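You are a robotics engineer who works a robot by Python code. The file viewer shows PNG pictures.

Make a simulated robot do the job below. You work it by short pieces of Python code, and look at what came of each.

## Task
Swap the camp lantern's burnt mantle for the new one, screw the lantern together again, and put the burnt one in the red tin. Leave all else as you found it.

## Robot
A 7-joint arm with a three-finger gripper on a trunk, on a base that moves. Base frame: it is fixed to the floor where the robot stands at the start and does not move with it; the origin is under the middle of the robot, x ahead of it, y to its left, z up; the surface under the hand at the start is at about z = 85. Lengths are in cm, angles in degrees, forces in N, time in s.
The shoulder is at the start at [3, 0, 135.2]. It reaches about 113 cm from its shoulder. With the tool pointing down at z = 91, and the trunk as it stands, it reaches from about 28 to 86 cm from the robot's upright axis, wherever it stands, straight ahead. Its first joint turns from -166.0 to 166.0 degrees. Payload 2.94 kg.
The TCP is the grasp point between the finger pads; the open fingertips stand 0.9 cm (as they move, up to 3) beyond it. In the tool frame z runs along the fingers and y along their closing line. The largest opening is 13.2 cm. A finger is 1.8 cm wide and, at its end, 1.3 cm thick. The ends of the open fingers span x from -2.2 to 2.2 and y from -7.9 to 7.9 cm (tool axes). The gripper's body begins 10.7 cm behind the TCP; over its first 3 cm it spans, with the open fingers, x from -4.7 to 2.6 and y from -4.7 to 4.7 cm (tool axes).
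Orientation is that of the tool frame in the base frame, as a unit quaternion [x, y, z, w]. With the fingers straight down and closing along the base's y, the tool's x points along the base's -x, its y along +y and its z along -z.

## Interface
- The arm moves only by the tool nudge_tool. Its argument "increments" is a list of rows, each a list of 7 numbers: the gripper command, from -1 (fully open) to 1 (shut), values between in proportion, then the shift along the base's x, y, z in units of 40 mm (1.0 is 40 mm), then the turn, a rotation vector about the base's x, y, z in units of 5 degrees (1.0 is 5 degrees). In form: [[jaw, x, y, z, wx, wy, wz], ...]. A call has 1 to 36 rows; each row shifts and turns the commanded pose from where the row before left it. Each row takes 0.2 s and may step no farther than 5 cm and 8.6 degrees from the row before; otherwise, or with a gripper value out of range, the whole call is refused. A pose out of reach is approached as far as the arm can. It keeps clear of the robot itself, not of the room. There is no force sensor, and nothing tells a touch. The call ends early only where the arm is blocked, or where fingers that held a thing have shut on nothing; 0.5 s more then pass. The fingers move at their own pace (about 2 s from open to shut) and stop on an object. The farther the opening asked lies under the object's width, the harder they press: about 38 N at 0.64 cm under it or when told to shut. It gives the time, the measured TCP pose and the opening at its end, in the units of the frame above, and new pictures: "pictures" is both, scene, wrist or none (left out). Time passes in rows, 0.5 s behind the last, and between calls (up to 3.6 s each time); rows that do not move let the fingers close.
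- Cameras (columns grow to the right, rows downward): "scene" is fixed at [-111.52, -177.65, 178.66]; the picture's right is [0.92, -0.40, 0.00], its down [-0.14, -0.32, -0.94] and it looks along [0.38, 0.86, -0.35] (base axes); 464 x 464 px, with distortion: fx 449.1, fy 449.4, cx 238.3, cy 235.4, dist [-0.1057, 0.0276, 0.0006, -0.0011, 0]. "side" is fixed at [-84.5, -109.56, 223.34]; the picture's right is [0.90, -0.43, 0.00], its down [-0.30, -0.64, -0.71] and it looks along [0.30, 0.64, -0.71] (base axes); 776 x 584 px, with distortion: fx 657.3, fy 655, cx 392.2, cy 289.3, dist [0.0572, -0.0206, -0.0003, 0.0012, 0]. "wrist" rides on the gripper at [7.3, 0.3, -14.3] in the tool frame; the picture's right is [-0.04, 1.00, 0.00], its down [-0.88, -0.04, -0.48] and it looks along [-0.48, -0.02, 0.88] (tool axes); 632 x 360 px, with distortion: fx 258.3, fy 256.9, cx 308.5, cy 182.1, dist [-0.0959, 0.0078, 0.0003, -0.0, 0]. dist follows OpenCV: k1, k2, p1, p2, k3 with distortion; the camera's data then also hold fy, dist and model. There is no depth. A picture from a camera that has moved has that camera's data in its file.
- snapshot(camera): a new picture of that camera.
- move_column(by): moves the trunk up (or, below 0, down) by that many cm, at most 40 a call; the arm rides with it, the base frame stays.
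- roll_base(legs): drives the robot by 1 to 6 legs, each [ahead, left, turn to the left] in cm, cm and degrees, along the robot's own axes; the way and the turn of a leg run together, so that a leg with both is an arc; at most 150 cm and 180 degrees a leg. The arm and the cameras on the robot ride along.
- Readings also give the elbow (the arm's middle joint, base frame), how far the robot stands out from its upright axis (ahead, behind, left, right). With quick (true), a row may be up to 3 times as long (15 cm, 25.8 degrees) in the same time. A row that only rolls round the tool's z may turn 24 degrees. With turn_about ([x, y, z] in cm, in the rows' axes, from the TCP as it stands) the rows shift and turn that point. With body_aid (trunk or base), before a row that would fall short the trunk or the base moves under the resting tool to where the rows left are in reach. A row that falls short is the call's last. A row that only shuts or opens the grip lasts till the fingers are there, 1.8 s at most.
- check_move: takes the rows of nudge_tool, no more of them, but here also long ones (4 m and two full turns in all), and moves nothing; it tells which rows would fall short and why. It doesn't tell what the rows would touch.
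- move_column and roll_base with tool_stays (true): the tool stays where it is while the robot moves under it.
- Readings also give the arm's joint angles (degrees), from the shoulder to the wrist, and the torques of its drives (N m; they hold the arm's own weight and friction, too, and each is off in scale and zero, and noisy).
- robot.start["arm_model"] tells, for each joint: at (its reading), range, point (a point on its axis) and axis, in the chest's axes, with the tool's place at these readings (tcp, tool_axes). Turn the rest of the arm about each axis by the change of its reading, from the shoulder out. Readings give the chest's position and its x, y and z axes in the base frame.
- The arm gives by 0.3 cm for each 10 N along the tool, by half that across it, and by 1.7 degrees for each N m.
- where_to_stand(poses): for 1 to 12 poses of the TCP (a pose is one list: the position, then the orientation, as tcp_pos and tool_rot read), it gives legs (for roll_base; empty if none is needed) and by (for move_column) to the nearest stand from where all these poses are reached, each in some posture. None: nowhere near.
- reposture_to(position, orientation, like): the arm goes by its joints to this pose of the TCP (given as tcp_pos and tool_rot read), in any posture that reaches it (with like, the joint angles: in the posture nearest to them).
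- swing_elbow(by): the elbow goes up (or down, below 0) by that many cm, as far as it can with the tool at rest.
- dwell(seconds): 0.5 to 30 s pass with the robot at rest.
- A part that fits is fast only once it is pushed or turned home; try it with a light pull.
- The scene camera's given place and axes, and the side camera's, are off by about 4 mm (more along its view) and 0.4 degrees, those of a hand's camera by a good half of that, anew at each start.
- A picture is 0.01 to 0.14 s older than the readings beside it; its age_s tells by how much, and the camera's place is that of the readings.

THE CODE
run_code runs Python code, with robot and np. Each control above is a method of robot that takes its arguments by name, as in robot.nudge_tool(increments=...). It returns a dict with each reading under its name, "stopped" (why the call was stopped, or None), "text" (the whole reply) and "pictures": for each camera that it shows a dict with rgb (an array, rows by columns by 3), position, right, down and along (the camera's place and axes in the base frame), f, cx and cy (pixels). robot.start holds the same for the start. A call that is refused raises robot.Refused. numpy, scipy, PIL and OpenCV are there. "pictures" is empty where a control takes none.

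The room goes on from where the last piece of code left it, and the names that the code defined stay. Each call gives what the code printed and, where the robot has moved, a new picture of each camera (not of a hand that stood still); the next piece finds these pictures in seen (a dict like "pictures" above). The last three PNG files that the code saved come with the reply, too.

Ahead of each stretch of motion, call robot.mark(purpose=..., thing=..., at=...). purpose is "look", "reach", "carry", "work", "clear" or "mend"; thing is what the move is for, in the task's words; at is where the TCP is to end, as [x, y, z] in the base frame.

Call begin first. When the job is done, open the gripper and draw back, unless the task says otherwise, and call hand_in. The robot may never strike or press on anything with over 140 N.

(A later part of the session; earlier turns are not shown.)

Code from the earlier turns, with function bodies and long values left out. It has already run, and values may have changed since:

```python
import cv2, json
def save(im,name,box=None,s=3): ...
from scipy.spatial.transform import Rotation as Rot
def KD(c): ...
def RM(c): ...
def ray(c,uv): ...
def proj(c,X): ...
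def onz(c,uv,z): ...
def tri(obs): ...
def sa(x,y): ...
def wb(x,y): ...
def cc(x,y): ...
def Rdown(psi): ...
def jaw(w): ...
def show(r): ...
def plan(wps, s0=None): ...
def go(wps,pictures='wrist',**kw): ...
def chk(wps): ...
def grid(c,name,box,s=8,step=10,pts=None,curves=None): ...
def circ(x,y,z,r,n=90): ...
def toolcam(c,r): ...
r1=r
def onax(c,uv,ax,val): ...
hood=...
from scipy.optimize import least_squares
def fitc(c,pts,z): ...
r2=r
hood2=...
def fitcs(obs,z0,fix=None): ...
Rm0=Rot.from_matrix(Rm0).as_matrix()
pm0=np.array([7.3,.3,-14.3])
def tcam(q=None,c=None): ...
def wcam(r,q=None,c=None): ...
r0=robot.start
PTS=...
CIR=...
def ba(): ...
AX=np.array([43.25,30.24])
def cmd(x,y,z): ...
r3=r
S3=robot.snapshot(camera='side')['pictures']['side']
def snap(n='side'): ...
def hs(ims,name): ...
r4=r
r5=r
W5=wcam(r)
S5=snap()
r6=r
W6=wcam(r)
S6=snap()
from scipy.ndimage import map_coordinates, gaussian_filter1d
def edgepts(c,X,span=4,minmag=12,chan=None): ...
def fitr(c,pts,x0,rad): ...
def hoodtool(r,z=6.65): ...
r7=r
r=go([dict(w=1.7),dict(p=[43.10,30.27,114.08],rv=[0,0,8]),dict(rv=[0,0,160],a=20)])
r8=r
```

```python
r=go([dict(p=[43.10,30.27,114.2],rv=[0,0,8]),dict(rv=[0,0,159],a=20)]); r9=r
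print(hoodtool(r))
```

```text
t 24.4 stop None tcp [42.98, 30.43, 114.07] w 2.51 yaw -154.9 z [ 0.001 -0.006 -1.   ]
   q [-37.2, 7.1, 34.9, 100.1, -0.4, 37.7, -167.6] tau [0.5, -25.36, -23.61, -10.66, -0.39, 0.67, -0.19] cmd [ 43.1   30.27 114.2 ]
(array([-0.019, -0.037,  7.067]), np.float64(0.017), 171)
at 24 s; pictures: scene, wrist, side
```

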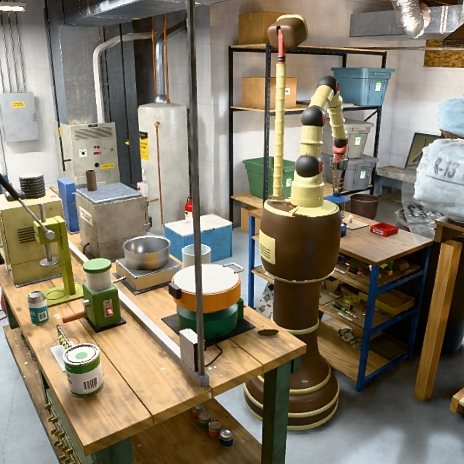

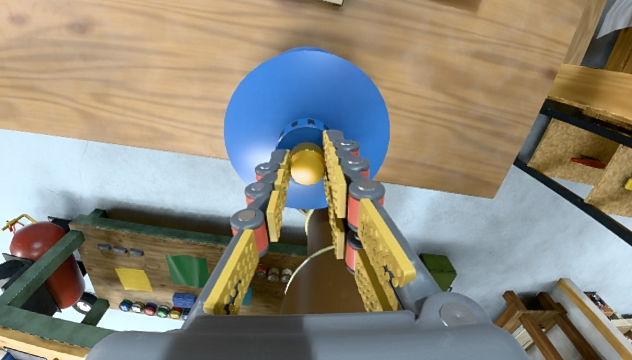

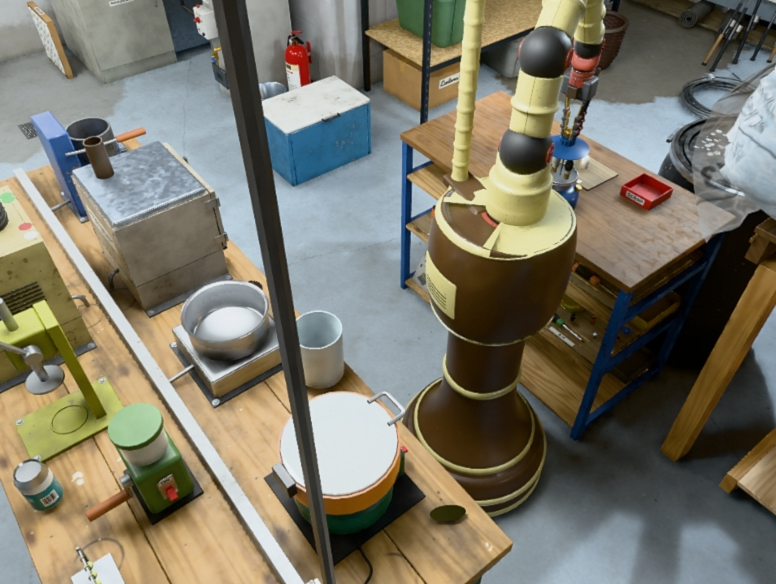

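```python
robot.mark(purpose='work',thing="lantern's top nut",at=[43.1,30.3,114.3])
r=go([dict(w=3.9),dict(p=[43.08,30.3,114.0],rv=[0,0,-8]),dict(rv=[0,0,-327],a=23.5)]); r10=r
print(hoodtool(r))
r=go([dict(w=1.7),dict(p=[43.08,30.3,114.25],rv=[0,0,8]),dict(rv=[0,0,160],a=20)]); r11=r
print(hoodtool(r))
```

```text
t 28.5 stop None tcp [43.02, 30.43, 114.08] w 3.82 yaw -130.5 z [-0.    -0.004 -1.   ]
   q [-37.2, 7.3, 34.8, 99.8, -0.4, 37.9, 167.9] tau [-1.13, -23.25, -20.05, -9.79, -0.05, -0.08, -0.23] cmd [ 43.08  30.3  114.  ]
(array([-0.013, -0.011,  7.076]), np.float64(0.019), 164)
t 32.0 stop None tcp [43.13, 30.47, 114.22] w 2.47 yaw 38.4 z [ 0.008 -0.004 -1.   ]
   q [-37.3, 6.9, 35.0, 100.1, -0.6, 37.6, -0.5] tau [-1.48, -25.1, -21.93, -9.57, 0.74, 0.94, -0.12] cmd [ 43.08  30.3  114.25]
(array([0.008, 0.092, 7.138]), np.float64(0.016), 171)
at 32 s; pictures: scene, wrist, side
```

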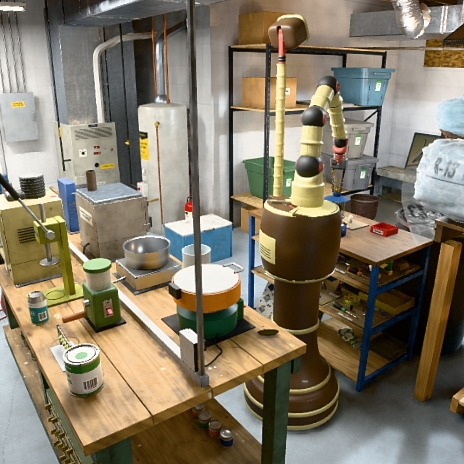

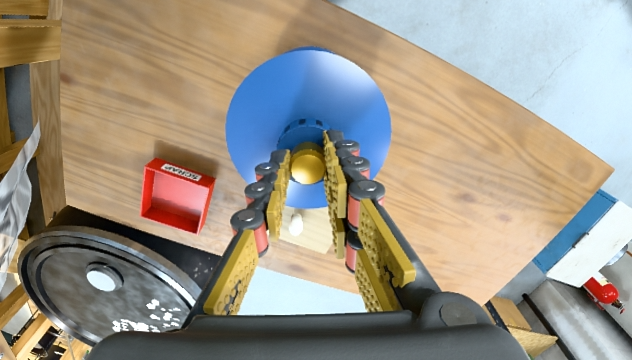

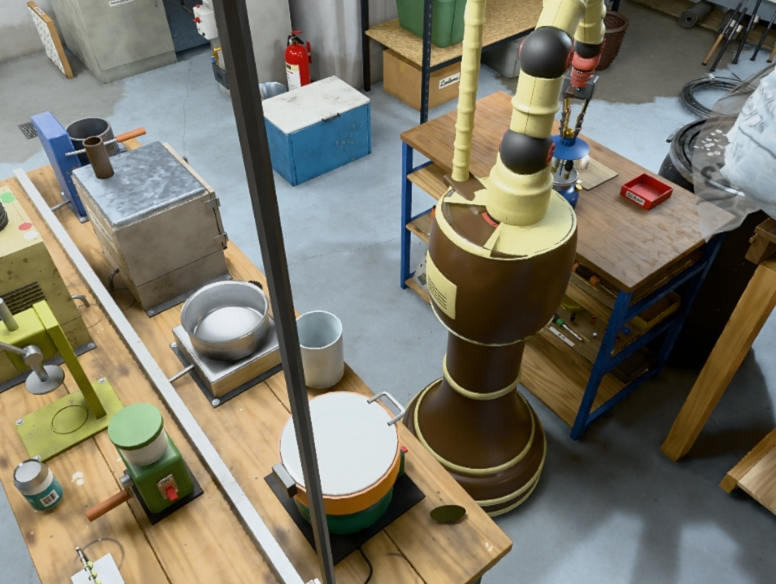

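```python
r=go([dict(p=[43.08,30.33,114.33],rv=[0,0,8]),dict(rv=[0,0,159],a=20)]); r12=r
print(hoodtool(r))
S12=snap()
hs([grid(S3,None,(540,110,610,215),8),grid(S12,None,(540,110,610,215),8)],'b.png')
hs([grid(wcam(r6),None,(260,110,360,200),6),grid(wcam(r12),None,(260,110,360,200),6)],'a.png')
```

```text
t 34.1 stop None tcp [43.0, 30.27, 114.24] w 2.47 yaw -154.8 z [-0.006  0.001 -1.   ]
   q [-37.0, 7.1, 34.9, 99.8, 0.4, 38.2, -168.4] tau [-0.97, -26.39, -24.2, -13.73, 0.05, -1.09, -0.14] cmd [ 43.08  30.33 114.33]
(array([1.000e-03, 9.200e-02, 7.181e+00]), np.float64(0.015), 169)
at 34 s; pictures: scene, wrist, side, b.png, a.png
```

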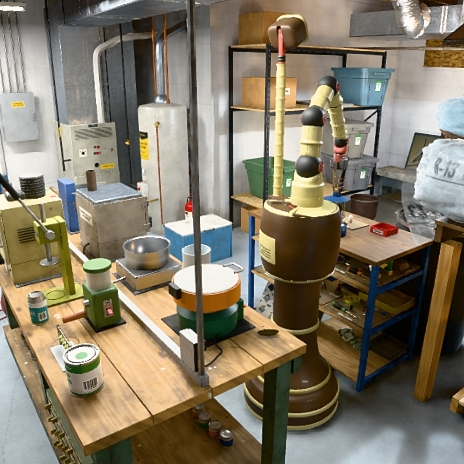

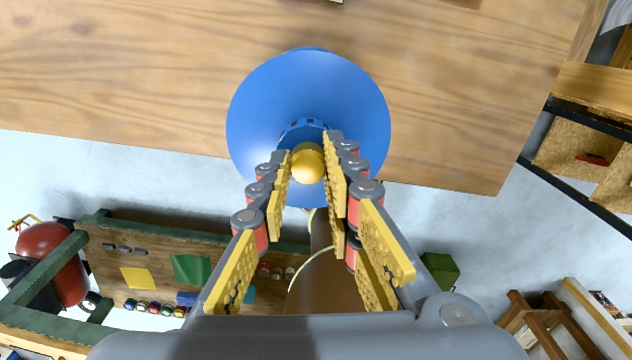

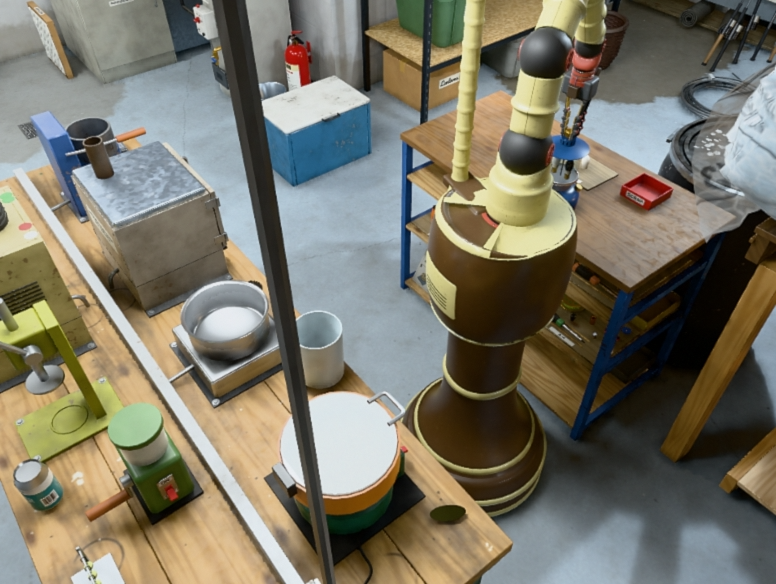

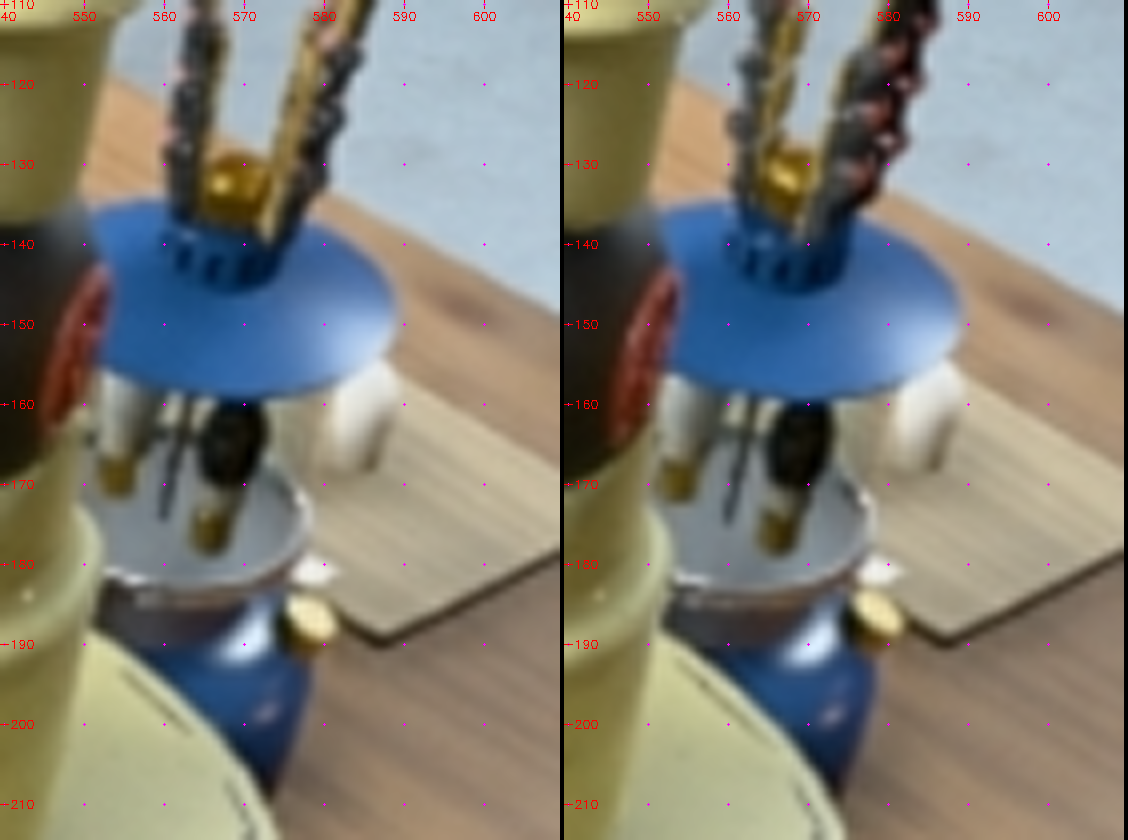

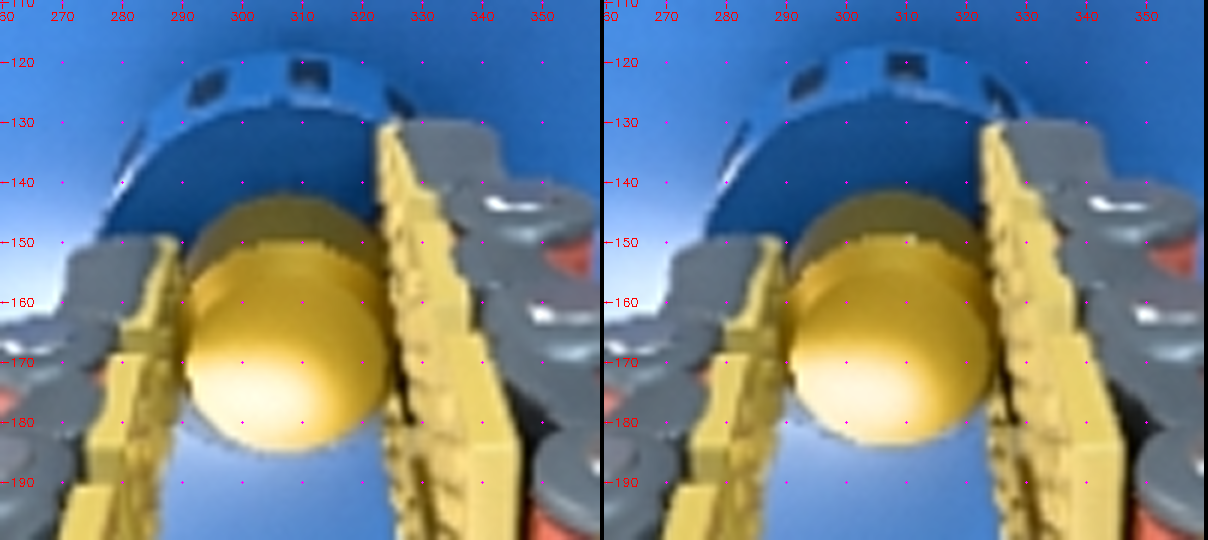

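```python
robot.mark(purpose='work',thing="lantern's top nut",at=[43.1,30.3,114.4])
r=go([dict(w=3.9),dict(p=[43.08,30.3,114.12],rv=[0,0,-8]),dict(rv=[0,0,-327],a=23.5)]); r13=r
print(hoodtool(r))
r=go([dict(w=1.7),dict(p=[43.08,30.3,114.32],rv=[0,0,8]),dict(rv=[0,0,140],a=20)]); r14=r
print(hoodtool(r))
S14=snap()
hs([grid(S3,None,(540,110,610,215),8),grid(S14,None,(540,110,610,215),8)],'b.png')
```

```text
t 38.4 stop None tcp [42.98, 30.22, 114.21] w 3.82 yaw -130.5 z [-0.001 -0.007 -1.   ]
   q [-37.1, 7.2, 34.9, 99.7, -0.4, 38.2, 167.8] tau [-0.87, -23.64, -20.36, -10.26, -0.01, -0.13, -0.28] cmd [ 43.08  30.3  114.12]
(array([-0.15 , -0.027,  7.188]), np.float64(0.019), 164)
t 41.5 stop None tcp [42.98, 30.12, 114.38] w 2.46 yaw 18.3 z [-0.002 -0.002 -1.   ]
   q [-37.1, 6.9, 34.9, 99.8, 0.0, 38.4, 18.9] tau [-2.61, -22.99, -23.34, -12.85, 0.64, -1.11, -0.11] cmd [ 43.08  30.3  114.32]
(array([-0.218, -0.015,  7.401]), np.float64(0.014), 169)
at 41 s; pictures: scene, wrist, side, b.png
```

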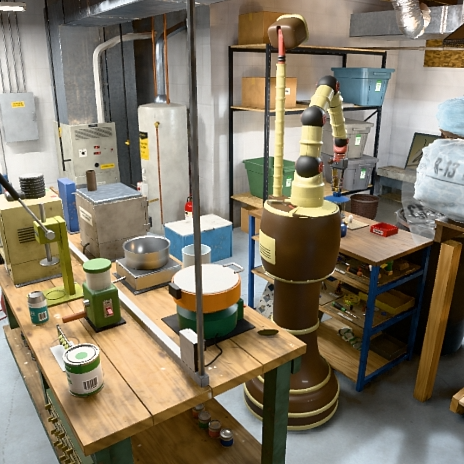

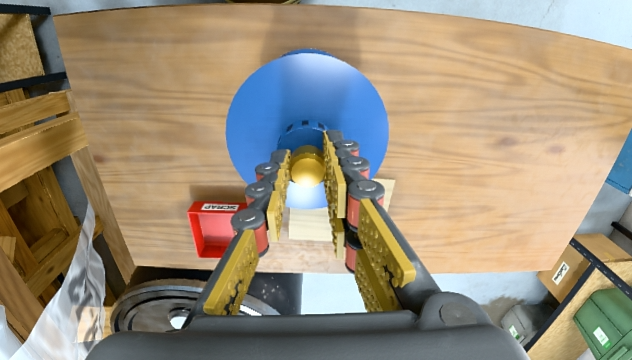

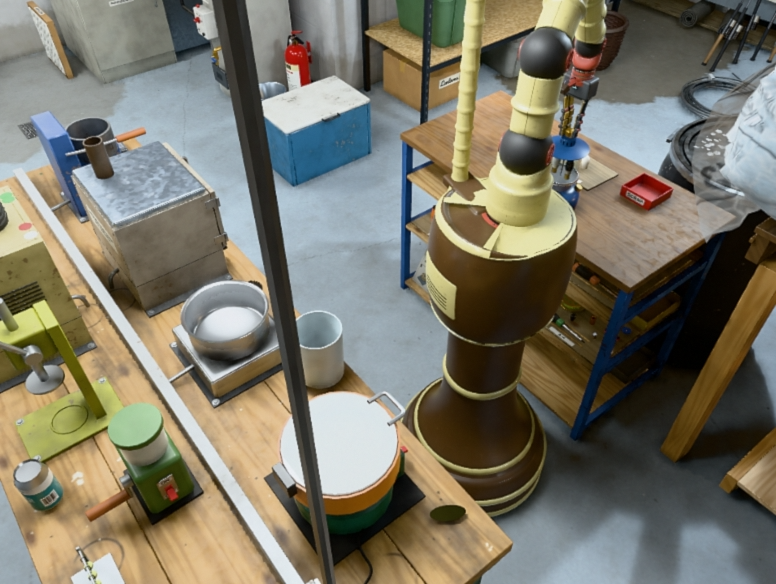

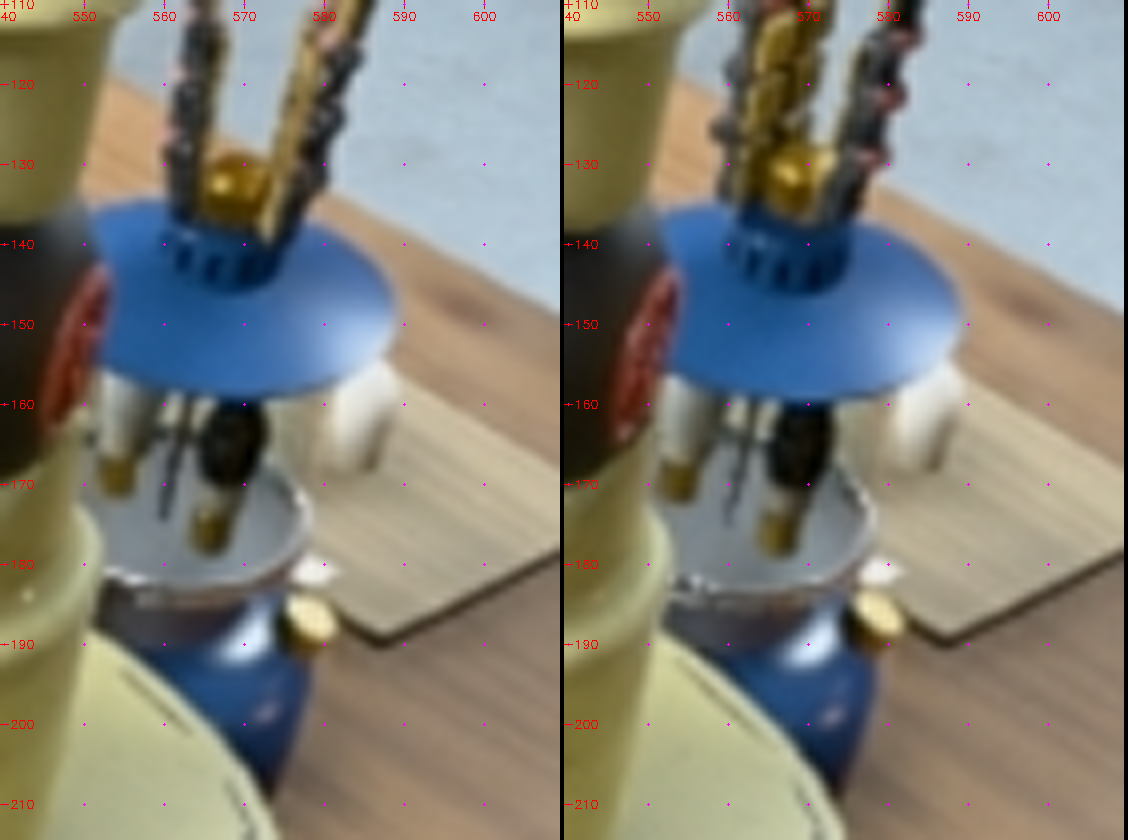

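```python
robot.mark(purpose='carry',thing="lantern's top nut",at=[57,20,88.5])
r=go([dict(p=[43.08,30.3,114.9],n=2)]); 
h=hoodtool(r,8.0); print(h)
if h[0][2]>7.8 and h[1]<.03:
    r=go([dict(p=[43.08,30.3,118],n=2)]); r15=r
    S15=snap()
    hs([grid(S15,None,(540,100,610,215),8),grid(snap('scene'),None,(315,160,365,230),12)],'b.png')
    grid(wcam(r),'a.png',(240,90,380,220),6)
```

```text
t 42.1 stop None tcp [42.95, 30.16, 114.91] w 2.46 yaw 18.3 z [-0.002 -0.002 -1.   ]
   q [-37.0, 6.6, 34.6, 99.8, 0.0, 39.0, 18.7] tau [-0.93, -24.48, -23.91, -14.21, 0.52, -1.34, -0.26] cmd [ 43.08  30.3  114.9 ]
(array([-0.203, -0.009,  7.822]), np.float64(0.016), 171)
t 42.9 stop None tcp [43.04, 30.28, 118.14] w 2.46 yaw 17.9 z [-0.002 -0.    -1.   ]
   q [-36.9, 4.4, 32.9, 100.1, 0.2, 42.3, 18.8] tau [-1.38, -22.04, -20.45, -11.38, 0.08, 0.03, -0.09] cmd [ 43.08  30.3  118.  ]
at 43 s; pictures: scene, wrist, side, b.png, a.png
```

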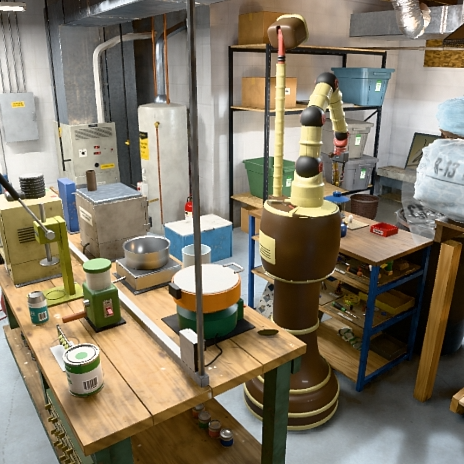

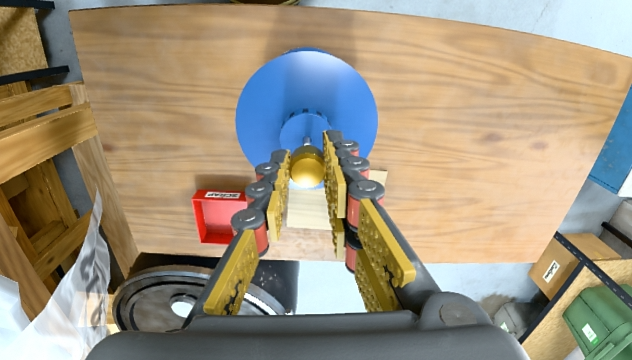

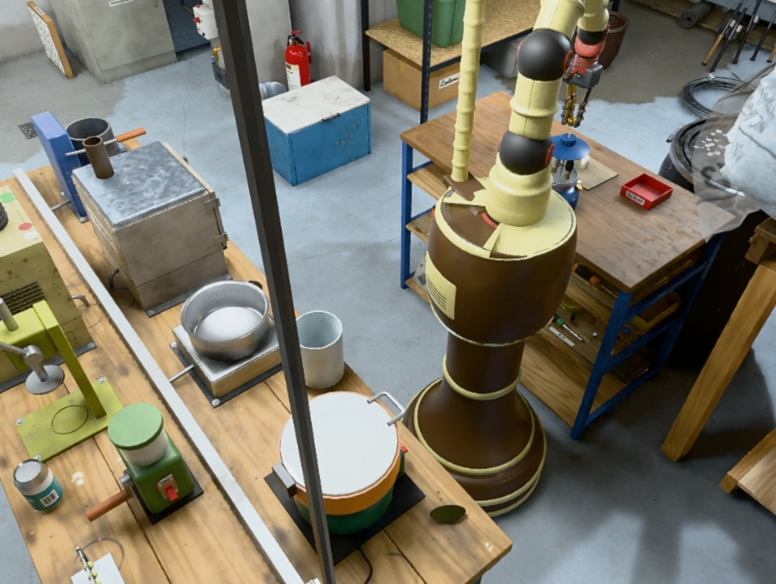

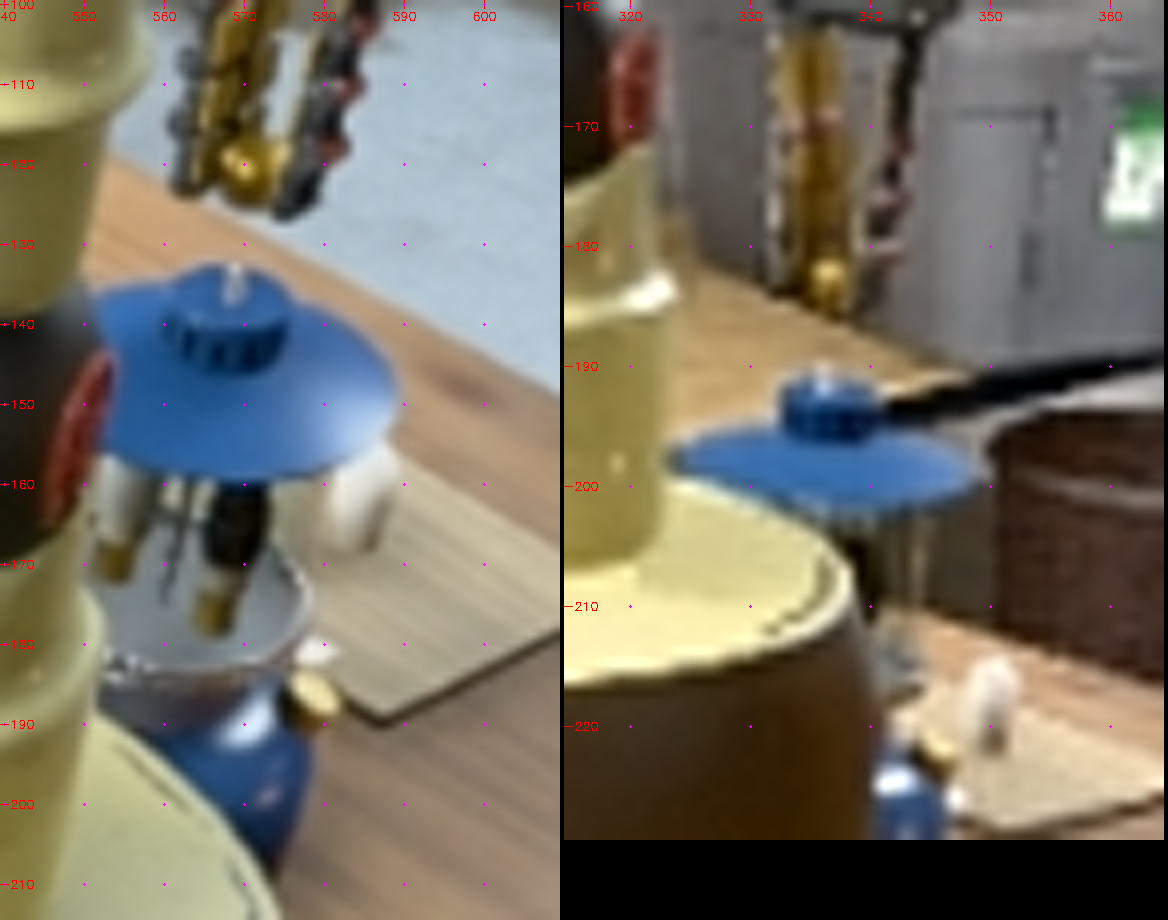

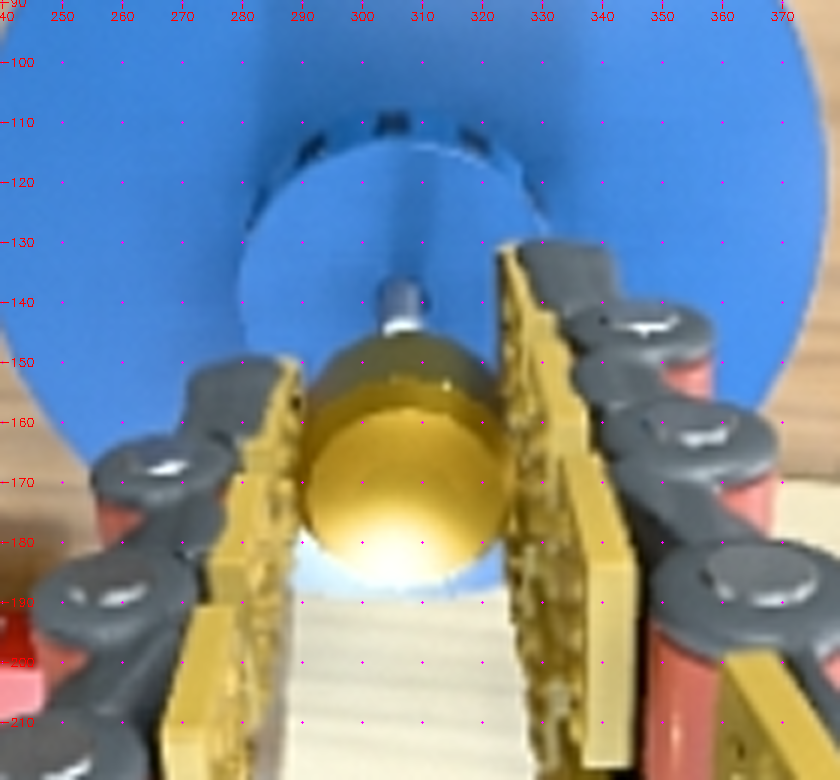

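```python
NUT=np.array([57.,19.])
robot.mark(purpose='carry',thing="lantern's top nut",at=[57,19,88.5])
r=go([dict(p=[53,22,116.5],R=Rdown(42)),dict(p=[56.3,19.5,111],R=Rdown(50)),dict(p=[57,19,103])]); r16=r
W16=wcam(r)
grid(W16,'a.png',(400,0,632,220),5)
```

```text
t 45.2 stop None tcp [56.78, 18.87, 103.23] w 2.46 yaw 49.8 z [ 0.002  0.001 -1.   ]
   q [-19.3, 24.1, 36.7, 86.8, 0.0, 32.0, -30.5] tau [-1.32, -27.72, -22.87, -9.59, 0.13, -0.06, -0.08] cmd [ 57.  19. 103.]
at 45 s; pictures: scene, wrist, side, a.png
```

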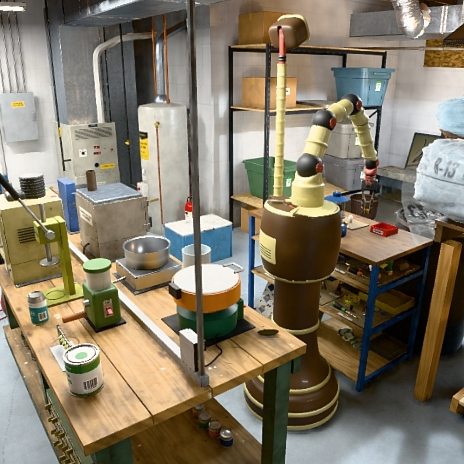

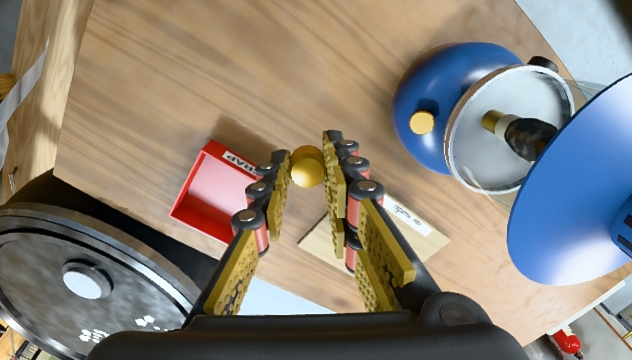

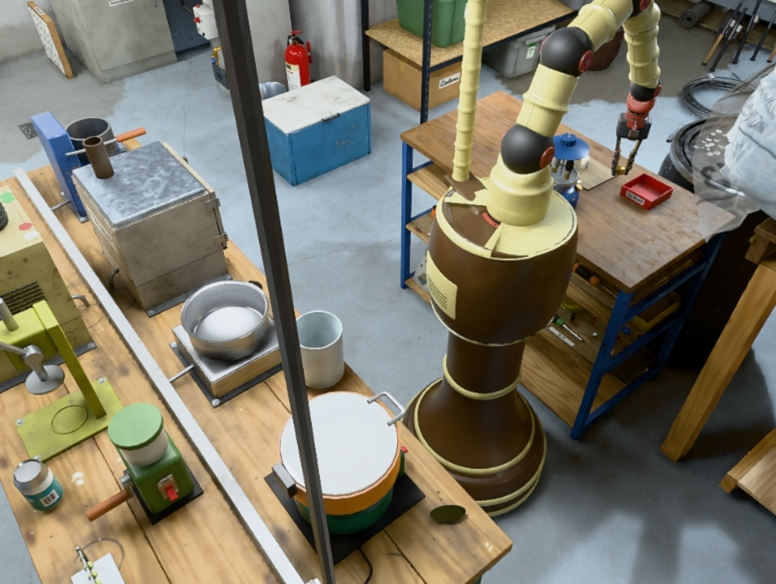

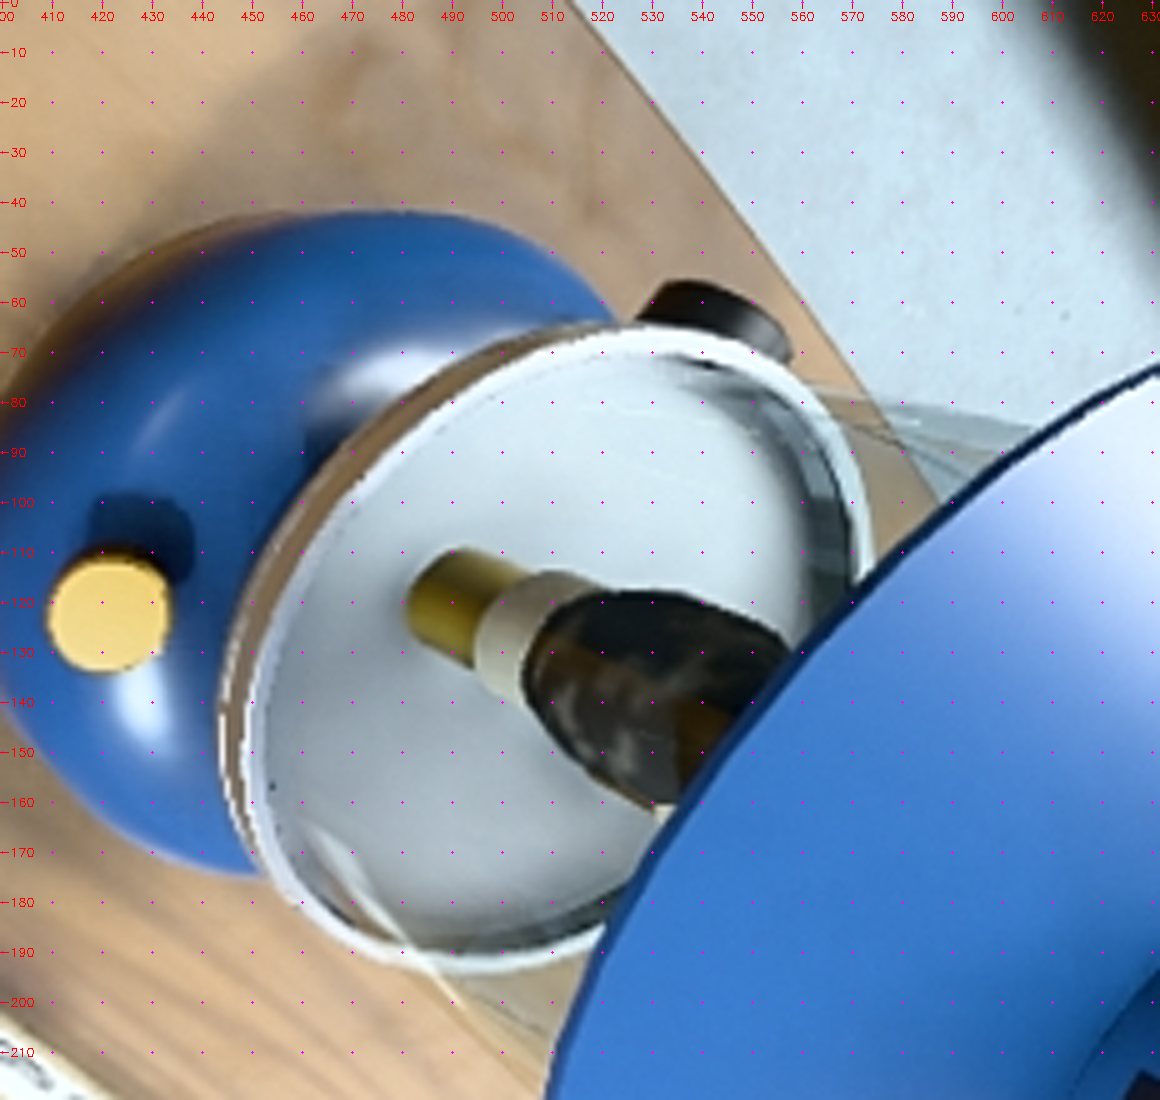

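```python
def ortho(c,x0,x1,y0,y1,z,res=.1):
    xs,ys=np.meshgrid(np.arange(x0,x1,res),np.arange(y0,y1,res),indexing='ij')
    uv=proj(c,np.c_[xs.ravel(),ys.ravel(),np.full(xs.size,z)]).astype(np.float32)
    return cv2.remap(c['rgb'],uv[:,0].reshape(xs.shape),uv[:,1].reshape(xs.shape),cv2.INTER_CUBIC)
def bp(im):
    g=np.log(im.astype(np.float32).mean(2)+5); g=cv2.GaussianBlur(g,(0,0),2)-cv2.GaussianBlur(g,(0,0),10); return (g-g.mean())/g.std()
def sweep(ca,cb,box,zs):
    sc=[(bp(ortho(ca,*box,z))*bp(ortho(cb,*box,z))).mean() for z in zs]; i=int(np.argmax(sc)); return round(zs[i],2),round(float(sc[i]),2)
zs=np.arange(83.5,87,.1)
for a in (r0,r1,r5,r8,r15,r2,r3,r4): print(sweep(wcam(a),W16,(47,60,-5,10),zs),sweep(wcam(a),wcam(r0),(47,60,-5,10),zs) if a is not r0 else '')
rim=[(448.3,143),(452,122),(470,95),(500,73),(530,64.7),(550,68),(565,82),(572,98),(574,110),(520,190),(498,194),(475,191),(460,181),(450,162)]
for z in (96,96.5,97,97.5): print(z,fitc(W16,rim,z))
bb=[(481,121),(483.5,114),(490,109.5),(497,110),(483,127)]
for z in (95.5,96,96.5): print('bb',z,fitc(W16,bb,z))
cb=[(494.3,130),(496.5,122),(503,116),(511,113.7),(496,135.5)]
for z in (97,97.5,98): print('cb',z,fitc(W16,cb,z))
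grid(W16,'a.png',(465,95,575,175),10)
grid(W16,'b.png',(370,185,460,255),10)
```

```text
(np.float64(85.1), 0.05) 
(np.float64(84.3), 0.28) (np.float64(84.6), 0.39)
(np.float64(86.9), 0.0) (np.float64(85.2), 0.08)
(np.float64(86.9), 0.01) (np.float64(84.7), 0.22)
(np.float64(86.9), 0.1) (np.float64(84.6), 0.95)
(np.float64(84.8), 0.08) (np.float64(85.4), 0.4)
(np.float64(84.5), 0.11) (np.float64(86.2), 0.84)
(np.float64(83.6), 0.06) (np.float64(83.5), 0.09)
96 (array([42.38, 31.31,  6.32]), np.float64(0.105))
96.5 (array([42.6 , 30.9 ,  6.17]), np.float64(0.103))
97 (array([42.81, 30.48,  6.02]), np.float64(0.1))
97.5 (array([43.02, 30.07,  5.88]), np.float64(0.098))
bb 95.5 (array([43.24, 28.61,  0.92]), np.float64(0.009))
bb 96 (array([43.43, 28.27,  0.9 ]), np.float64(0.009))
bb 96.5 (array([43.62, 27.92,  0.88]), np.float64(0.009))
cb 97 (array([42.94, 29.17,  1.11]), np.float64(0.012))
cb 97.5 (array([43.15, 28.79,  1.09]), np.float64(0.012))
cb 98 (array([43.36, 28.41,  1.06]), np.float64(0.011))
at 45 s; pictures: a.png, b.png
```

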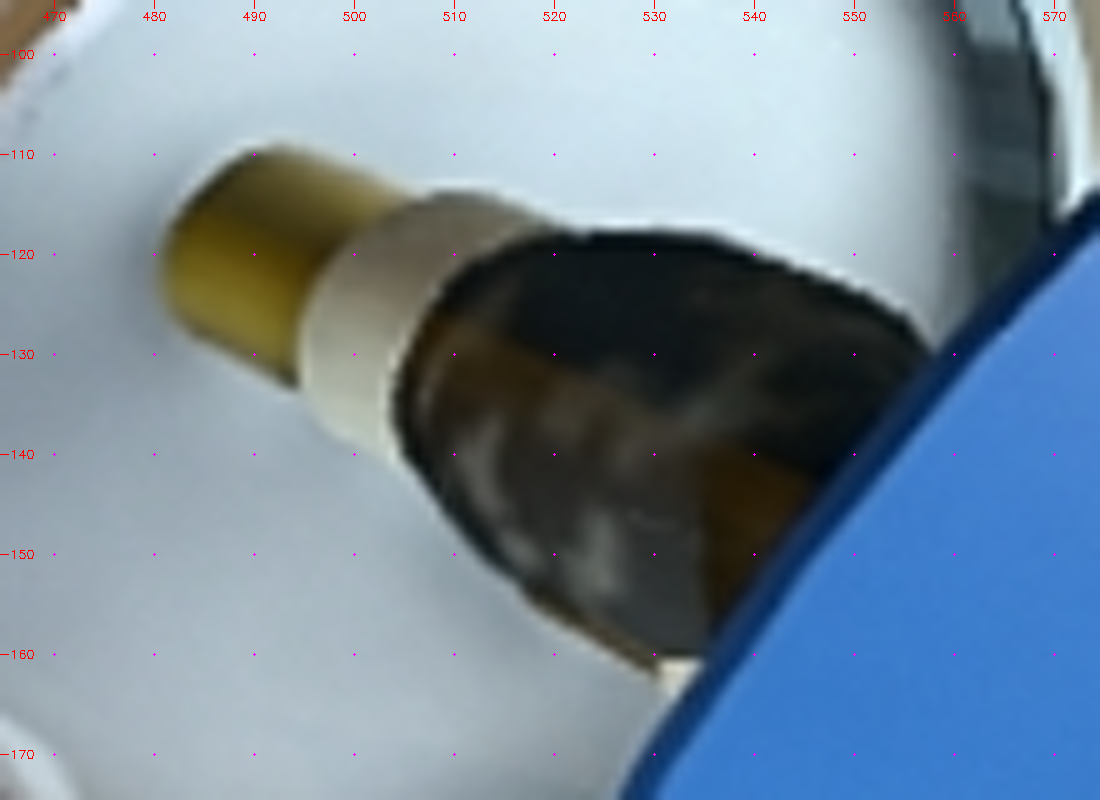

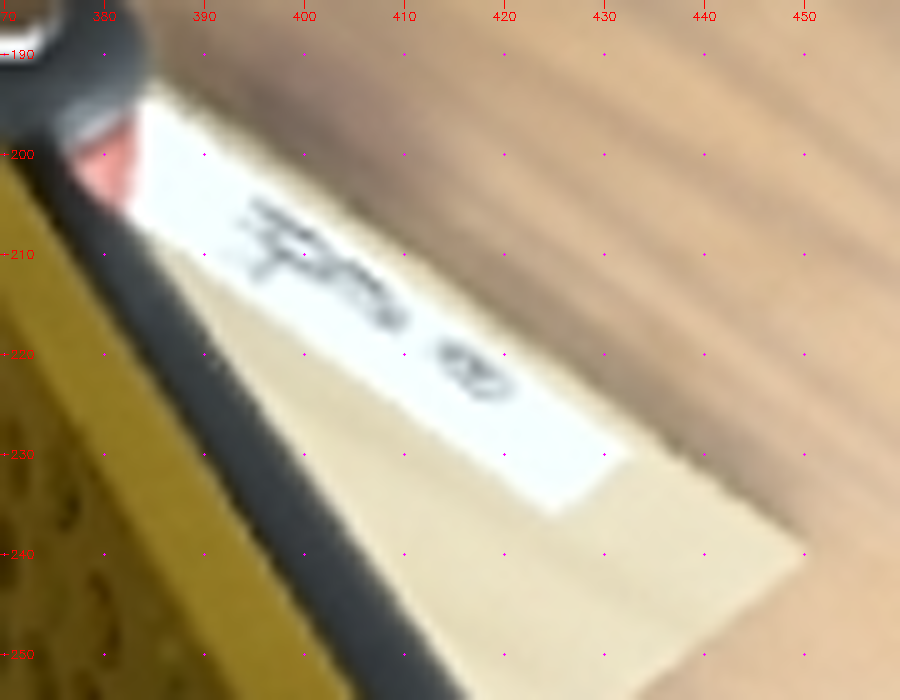

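```python
def posepic(r):
    c=r['pictures']['wrist']; Rc=Rot.from_matrix(RM(c).T).as_matrix()
    R=Rc@Rm0; return np.array(c['position'])-R@pm0,R
def poseread(r): return np.array(r['tcp_pos']),Rot.from_quat(r['tool_rot']).as_matrix()
for i,(rr,z) in enumerate([(r2,10.5),(r3,6.8),(r4,6.8),(r5,6.8),(r6,6.9),(r7,7),(r8,7),(r9,7),(r10,7),(r11,7),(r12,7.1),(r13,7.1),(r14,7.4),(r15,11)]):
    h=hoodtool(rr,z)[0]; pa,Ra=poseread(rr); pb,Rb=posepic(rr)
    print(i+2,(pa+Ra@h).round(2),(pb+Rb@h).round(2),'d',(pb-pa).round(2),np.degrees(Rot.from_matrix(Rb@Ra.T).as_rotvec()).round(2))
for rr in (r0,r1,r16):
    pa,Ra=poseread(rr); pb,Rb=posepic(rr); print((pb-pa).round(2),np.degrees(Rot.from_matrix(Rb@Ra.T).as_rotvec()).round(2))
grid(W16,'a.png',(40,125,320,260),4)
grid(wcam(r11),'b.png',(50,140,350,270),4)
```

```text
2 [ 43.22  30.2  107.1 ] [ 43.06  30.31 107.26] d [-0.15  0.1   0.15] [ 0.05  0.04 -0.  ]
3 [ 43.13  30.37 107.01] [ 43.05  30.36 107.06] d [-0.1  -0.01  0.05] [ 0.1  -0.16  0.14]
4 [ 43.15  30.19 107.14] [ 43.09  30.34 107.14] d [-0.09  0.13  0.  ] [ 0.14 -0.21 -0.08]
5 [ 43.13  30.33 107.  ] [ 43.    30.44 107.15] d [-0.12  0.11  0.15] [0.04 0.05 0.12]
6 [ 43.04  30.23 106.97] [ 43.04  30.21 107.09] d [-0.01 -0.    0.13] [-0.17 -0.11  0.05]
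7 [ 43.05  30.26 106.97] [ 43.1   30.27 107.3 ] d [0.04 0.02 0.33] [-0.06 -0.07  0.01]
8 [ 43.18  30.39 107.1 ] [ 43.05  30.3  107.19] d [-0.13 -0.07  0.09] [-0.15 -0.01  0.13]
9 [ 42.96  30.42 107.  ] [ 42.86  30.26 107.18] d [-0.1  -0.15  0.18] [-0.1  -0.08  0.13]
10 [ 43.01  30.4  107.  ] [ 42.9   30.17 107.12] d [-0.11 -0.22  0.13] [-0.09 -0.05  0.06]
11 [ 43.12  30.51 107.07] [ 42.96  30.43 107.07] d [-0.13 -0.09  0.  ] [ 0.03  0.19 -0.16]
12 [ 43.    30.19 107.03] [ 42.99  30.19 107.1 ] d [-0.04  0.    0.07] [-0.05 -0.23 -0.11]
13 [ 42.85  30.07 107.02] [ 42.89  30.09 107.08] d [0.02 0.   0.07] [ 0.06 -0.14  0.12]
14 [ 43.18  30.16 106.95] [ 43.01  30.23 107.18] d [-0.15  0.06  0.23] [ 0.07  0.15 -0.14]
15 [ 43.16  30.22 106.94] [ 42.98  30.33 107.07] d [-0.16  0.07  0.14] [0.24 0.07 0.05]
[0.02 0.16 0.04] [ 0.05 -0.05  0.05]
[-0.05  0.16  0.02] [ 0.01  0.05 -0.05]
[-0.08 -0.04 -0.08] [-0.09  0.1   0.03]
at 45 s; pictures: a.png, b.png
```

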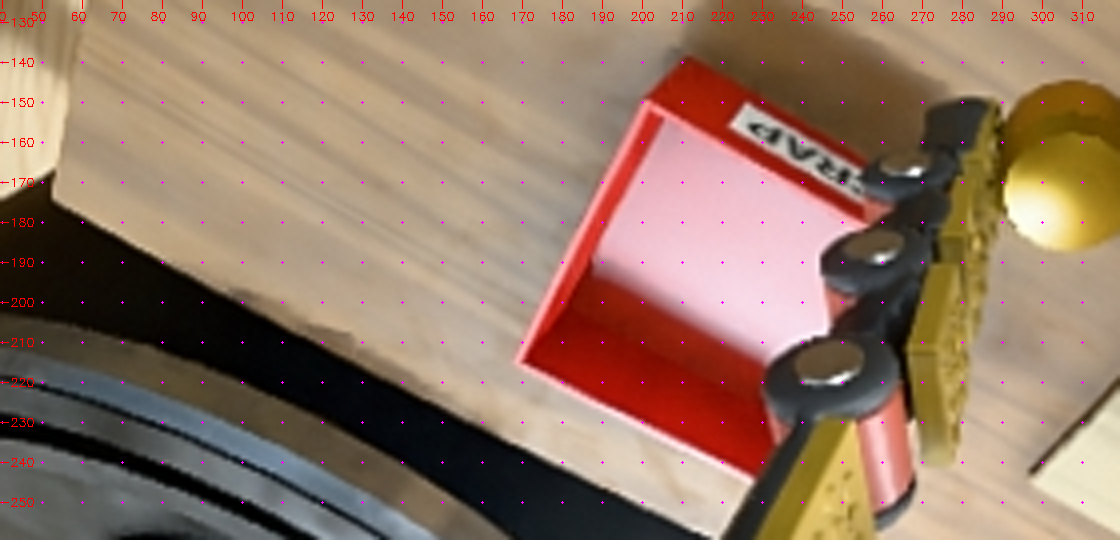

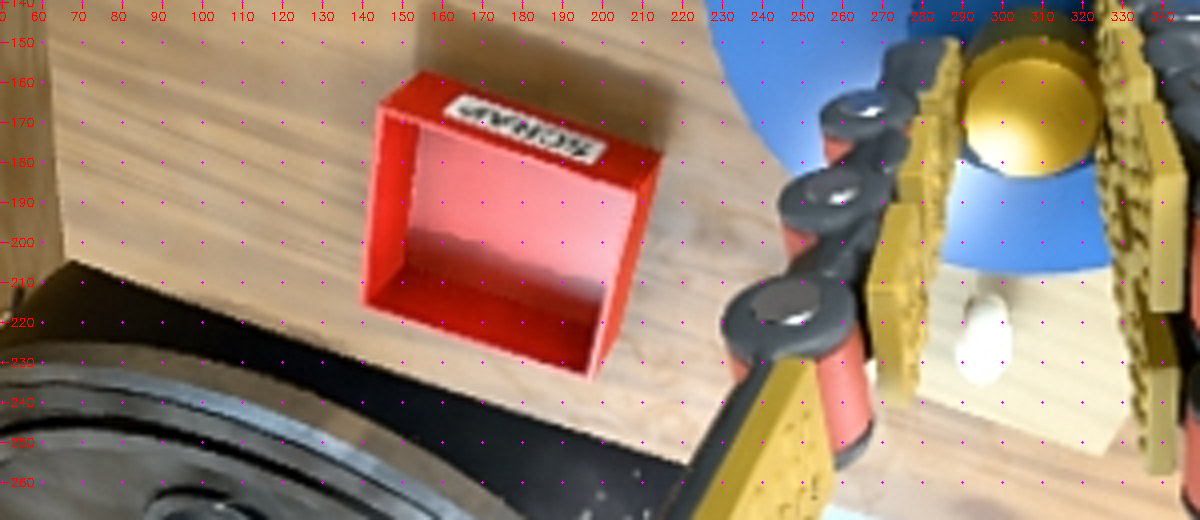

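```python
def pose(r):
    pa,Ra=poseread(r); pb,Rb=posepic(r)
    return (pa+pb-np.array([-.08,0,.11]))/2,Rot.from_matrix([Ra,Rb]).mean().as_matrix()
def wcam(r,q=None,c=None):
    d=tcam(q,c or r['pictures']['wrist']); p,R=pose(r)
    d['position']=p+R@d['position']
    for k in('right','down','along'): d[k]=R@d[k]
    return d
PTS[1]+= [(r16,(53,174.5)),(r11,(66,204.5))]
PTS[2]+= [(r16,(201.3,149)),(r11,(143.7,165.5))]
PTS[3]+= [(r16,(168.7,215.3)),(r11,(139.7,215.7))]
PTS[4]+= [(r11,(209.8,186.5))]
PTS.append([(r16,(211,138.3)),(r11,(155,157)),(r1,(310.5,202.7)),(r2,(478.5,91.5))])
PTS.append([(r11,(215,177.5)),(r2,(438.3,42.7)),(r0,wb(608,615))])
CIR=[([(r1,hood),(r2,hood2)]+[(rr,edgepts(tcam(c=rr['pictures']['wrist']),circ(*hoodtool(rr)[0],7.22,24),span=1.0)) for rr in (r4,r5,r6)],[43.2,30.2,107,7.2])]+CIR[1:]
f=ba()
```

```text
rms 0.9249246178981257 mount [ 0.172  0.203  0.    -0.071 -0.198 -0.151] [0.037 0.026 0.2   0.039 0.066 0.076]
[[ 39.01 -13.6   85.29]
 [ 92.64  -2.03  84.55]
 [ 68.86  12.66  88.32]
 [ 80.64  15.39  88.3 ]
 [ 66.11  24.51  88.39]
 [ 47.68  25.21  93.2 ]
 [ 68.85  52.4   85.74]
 [ 57.32  30.72  85.39]
 [ 69.06  12.55  84.25]
 [ 66.    24.49  84.92]]
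[[ 43.16  30.32 106.86   7.27]
 [ 43.2   30.35 110.52   2.41]
 [ 43.21  30.34 112.27   1.31]]
[2.86 0.75]
at 45 s; pictures: none, as the robot has not moved
```

```python
r=go([dict(p=[57,19,90]),dict(p=[57,19,88.15],n=3)]); r17=r
W17=wcam(r)
grid(W17,'a.png',(240,100,380,220),6)
hs([grid(snap(),None,(570,160,660,230),8),grid(snap('scene'),None,(345,205,395,255),11)],'b.png')
```

```text
t 47.1 stop None tcp [56.91, 18.93, 88.21] w 2.46 yaw 49.8 z [ 0.001 -0.002 -1.   ]
   q [-19.2, 39.7, 40.4, 77.7, 0.0, 21.8, -30.5] tau [-0.52, -31.95, -20.81, -7.32, 0.21, -0.11, -0.3] cmd [57.   19.   88.15]
at 47 s; pictures: scene, wrist, side, a.png, b.png
```

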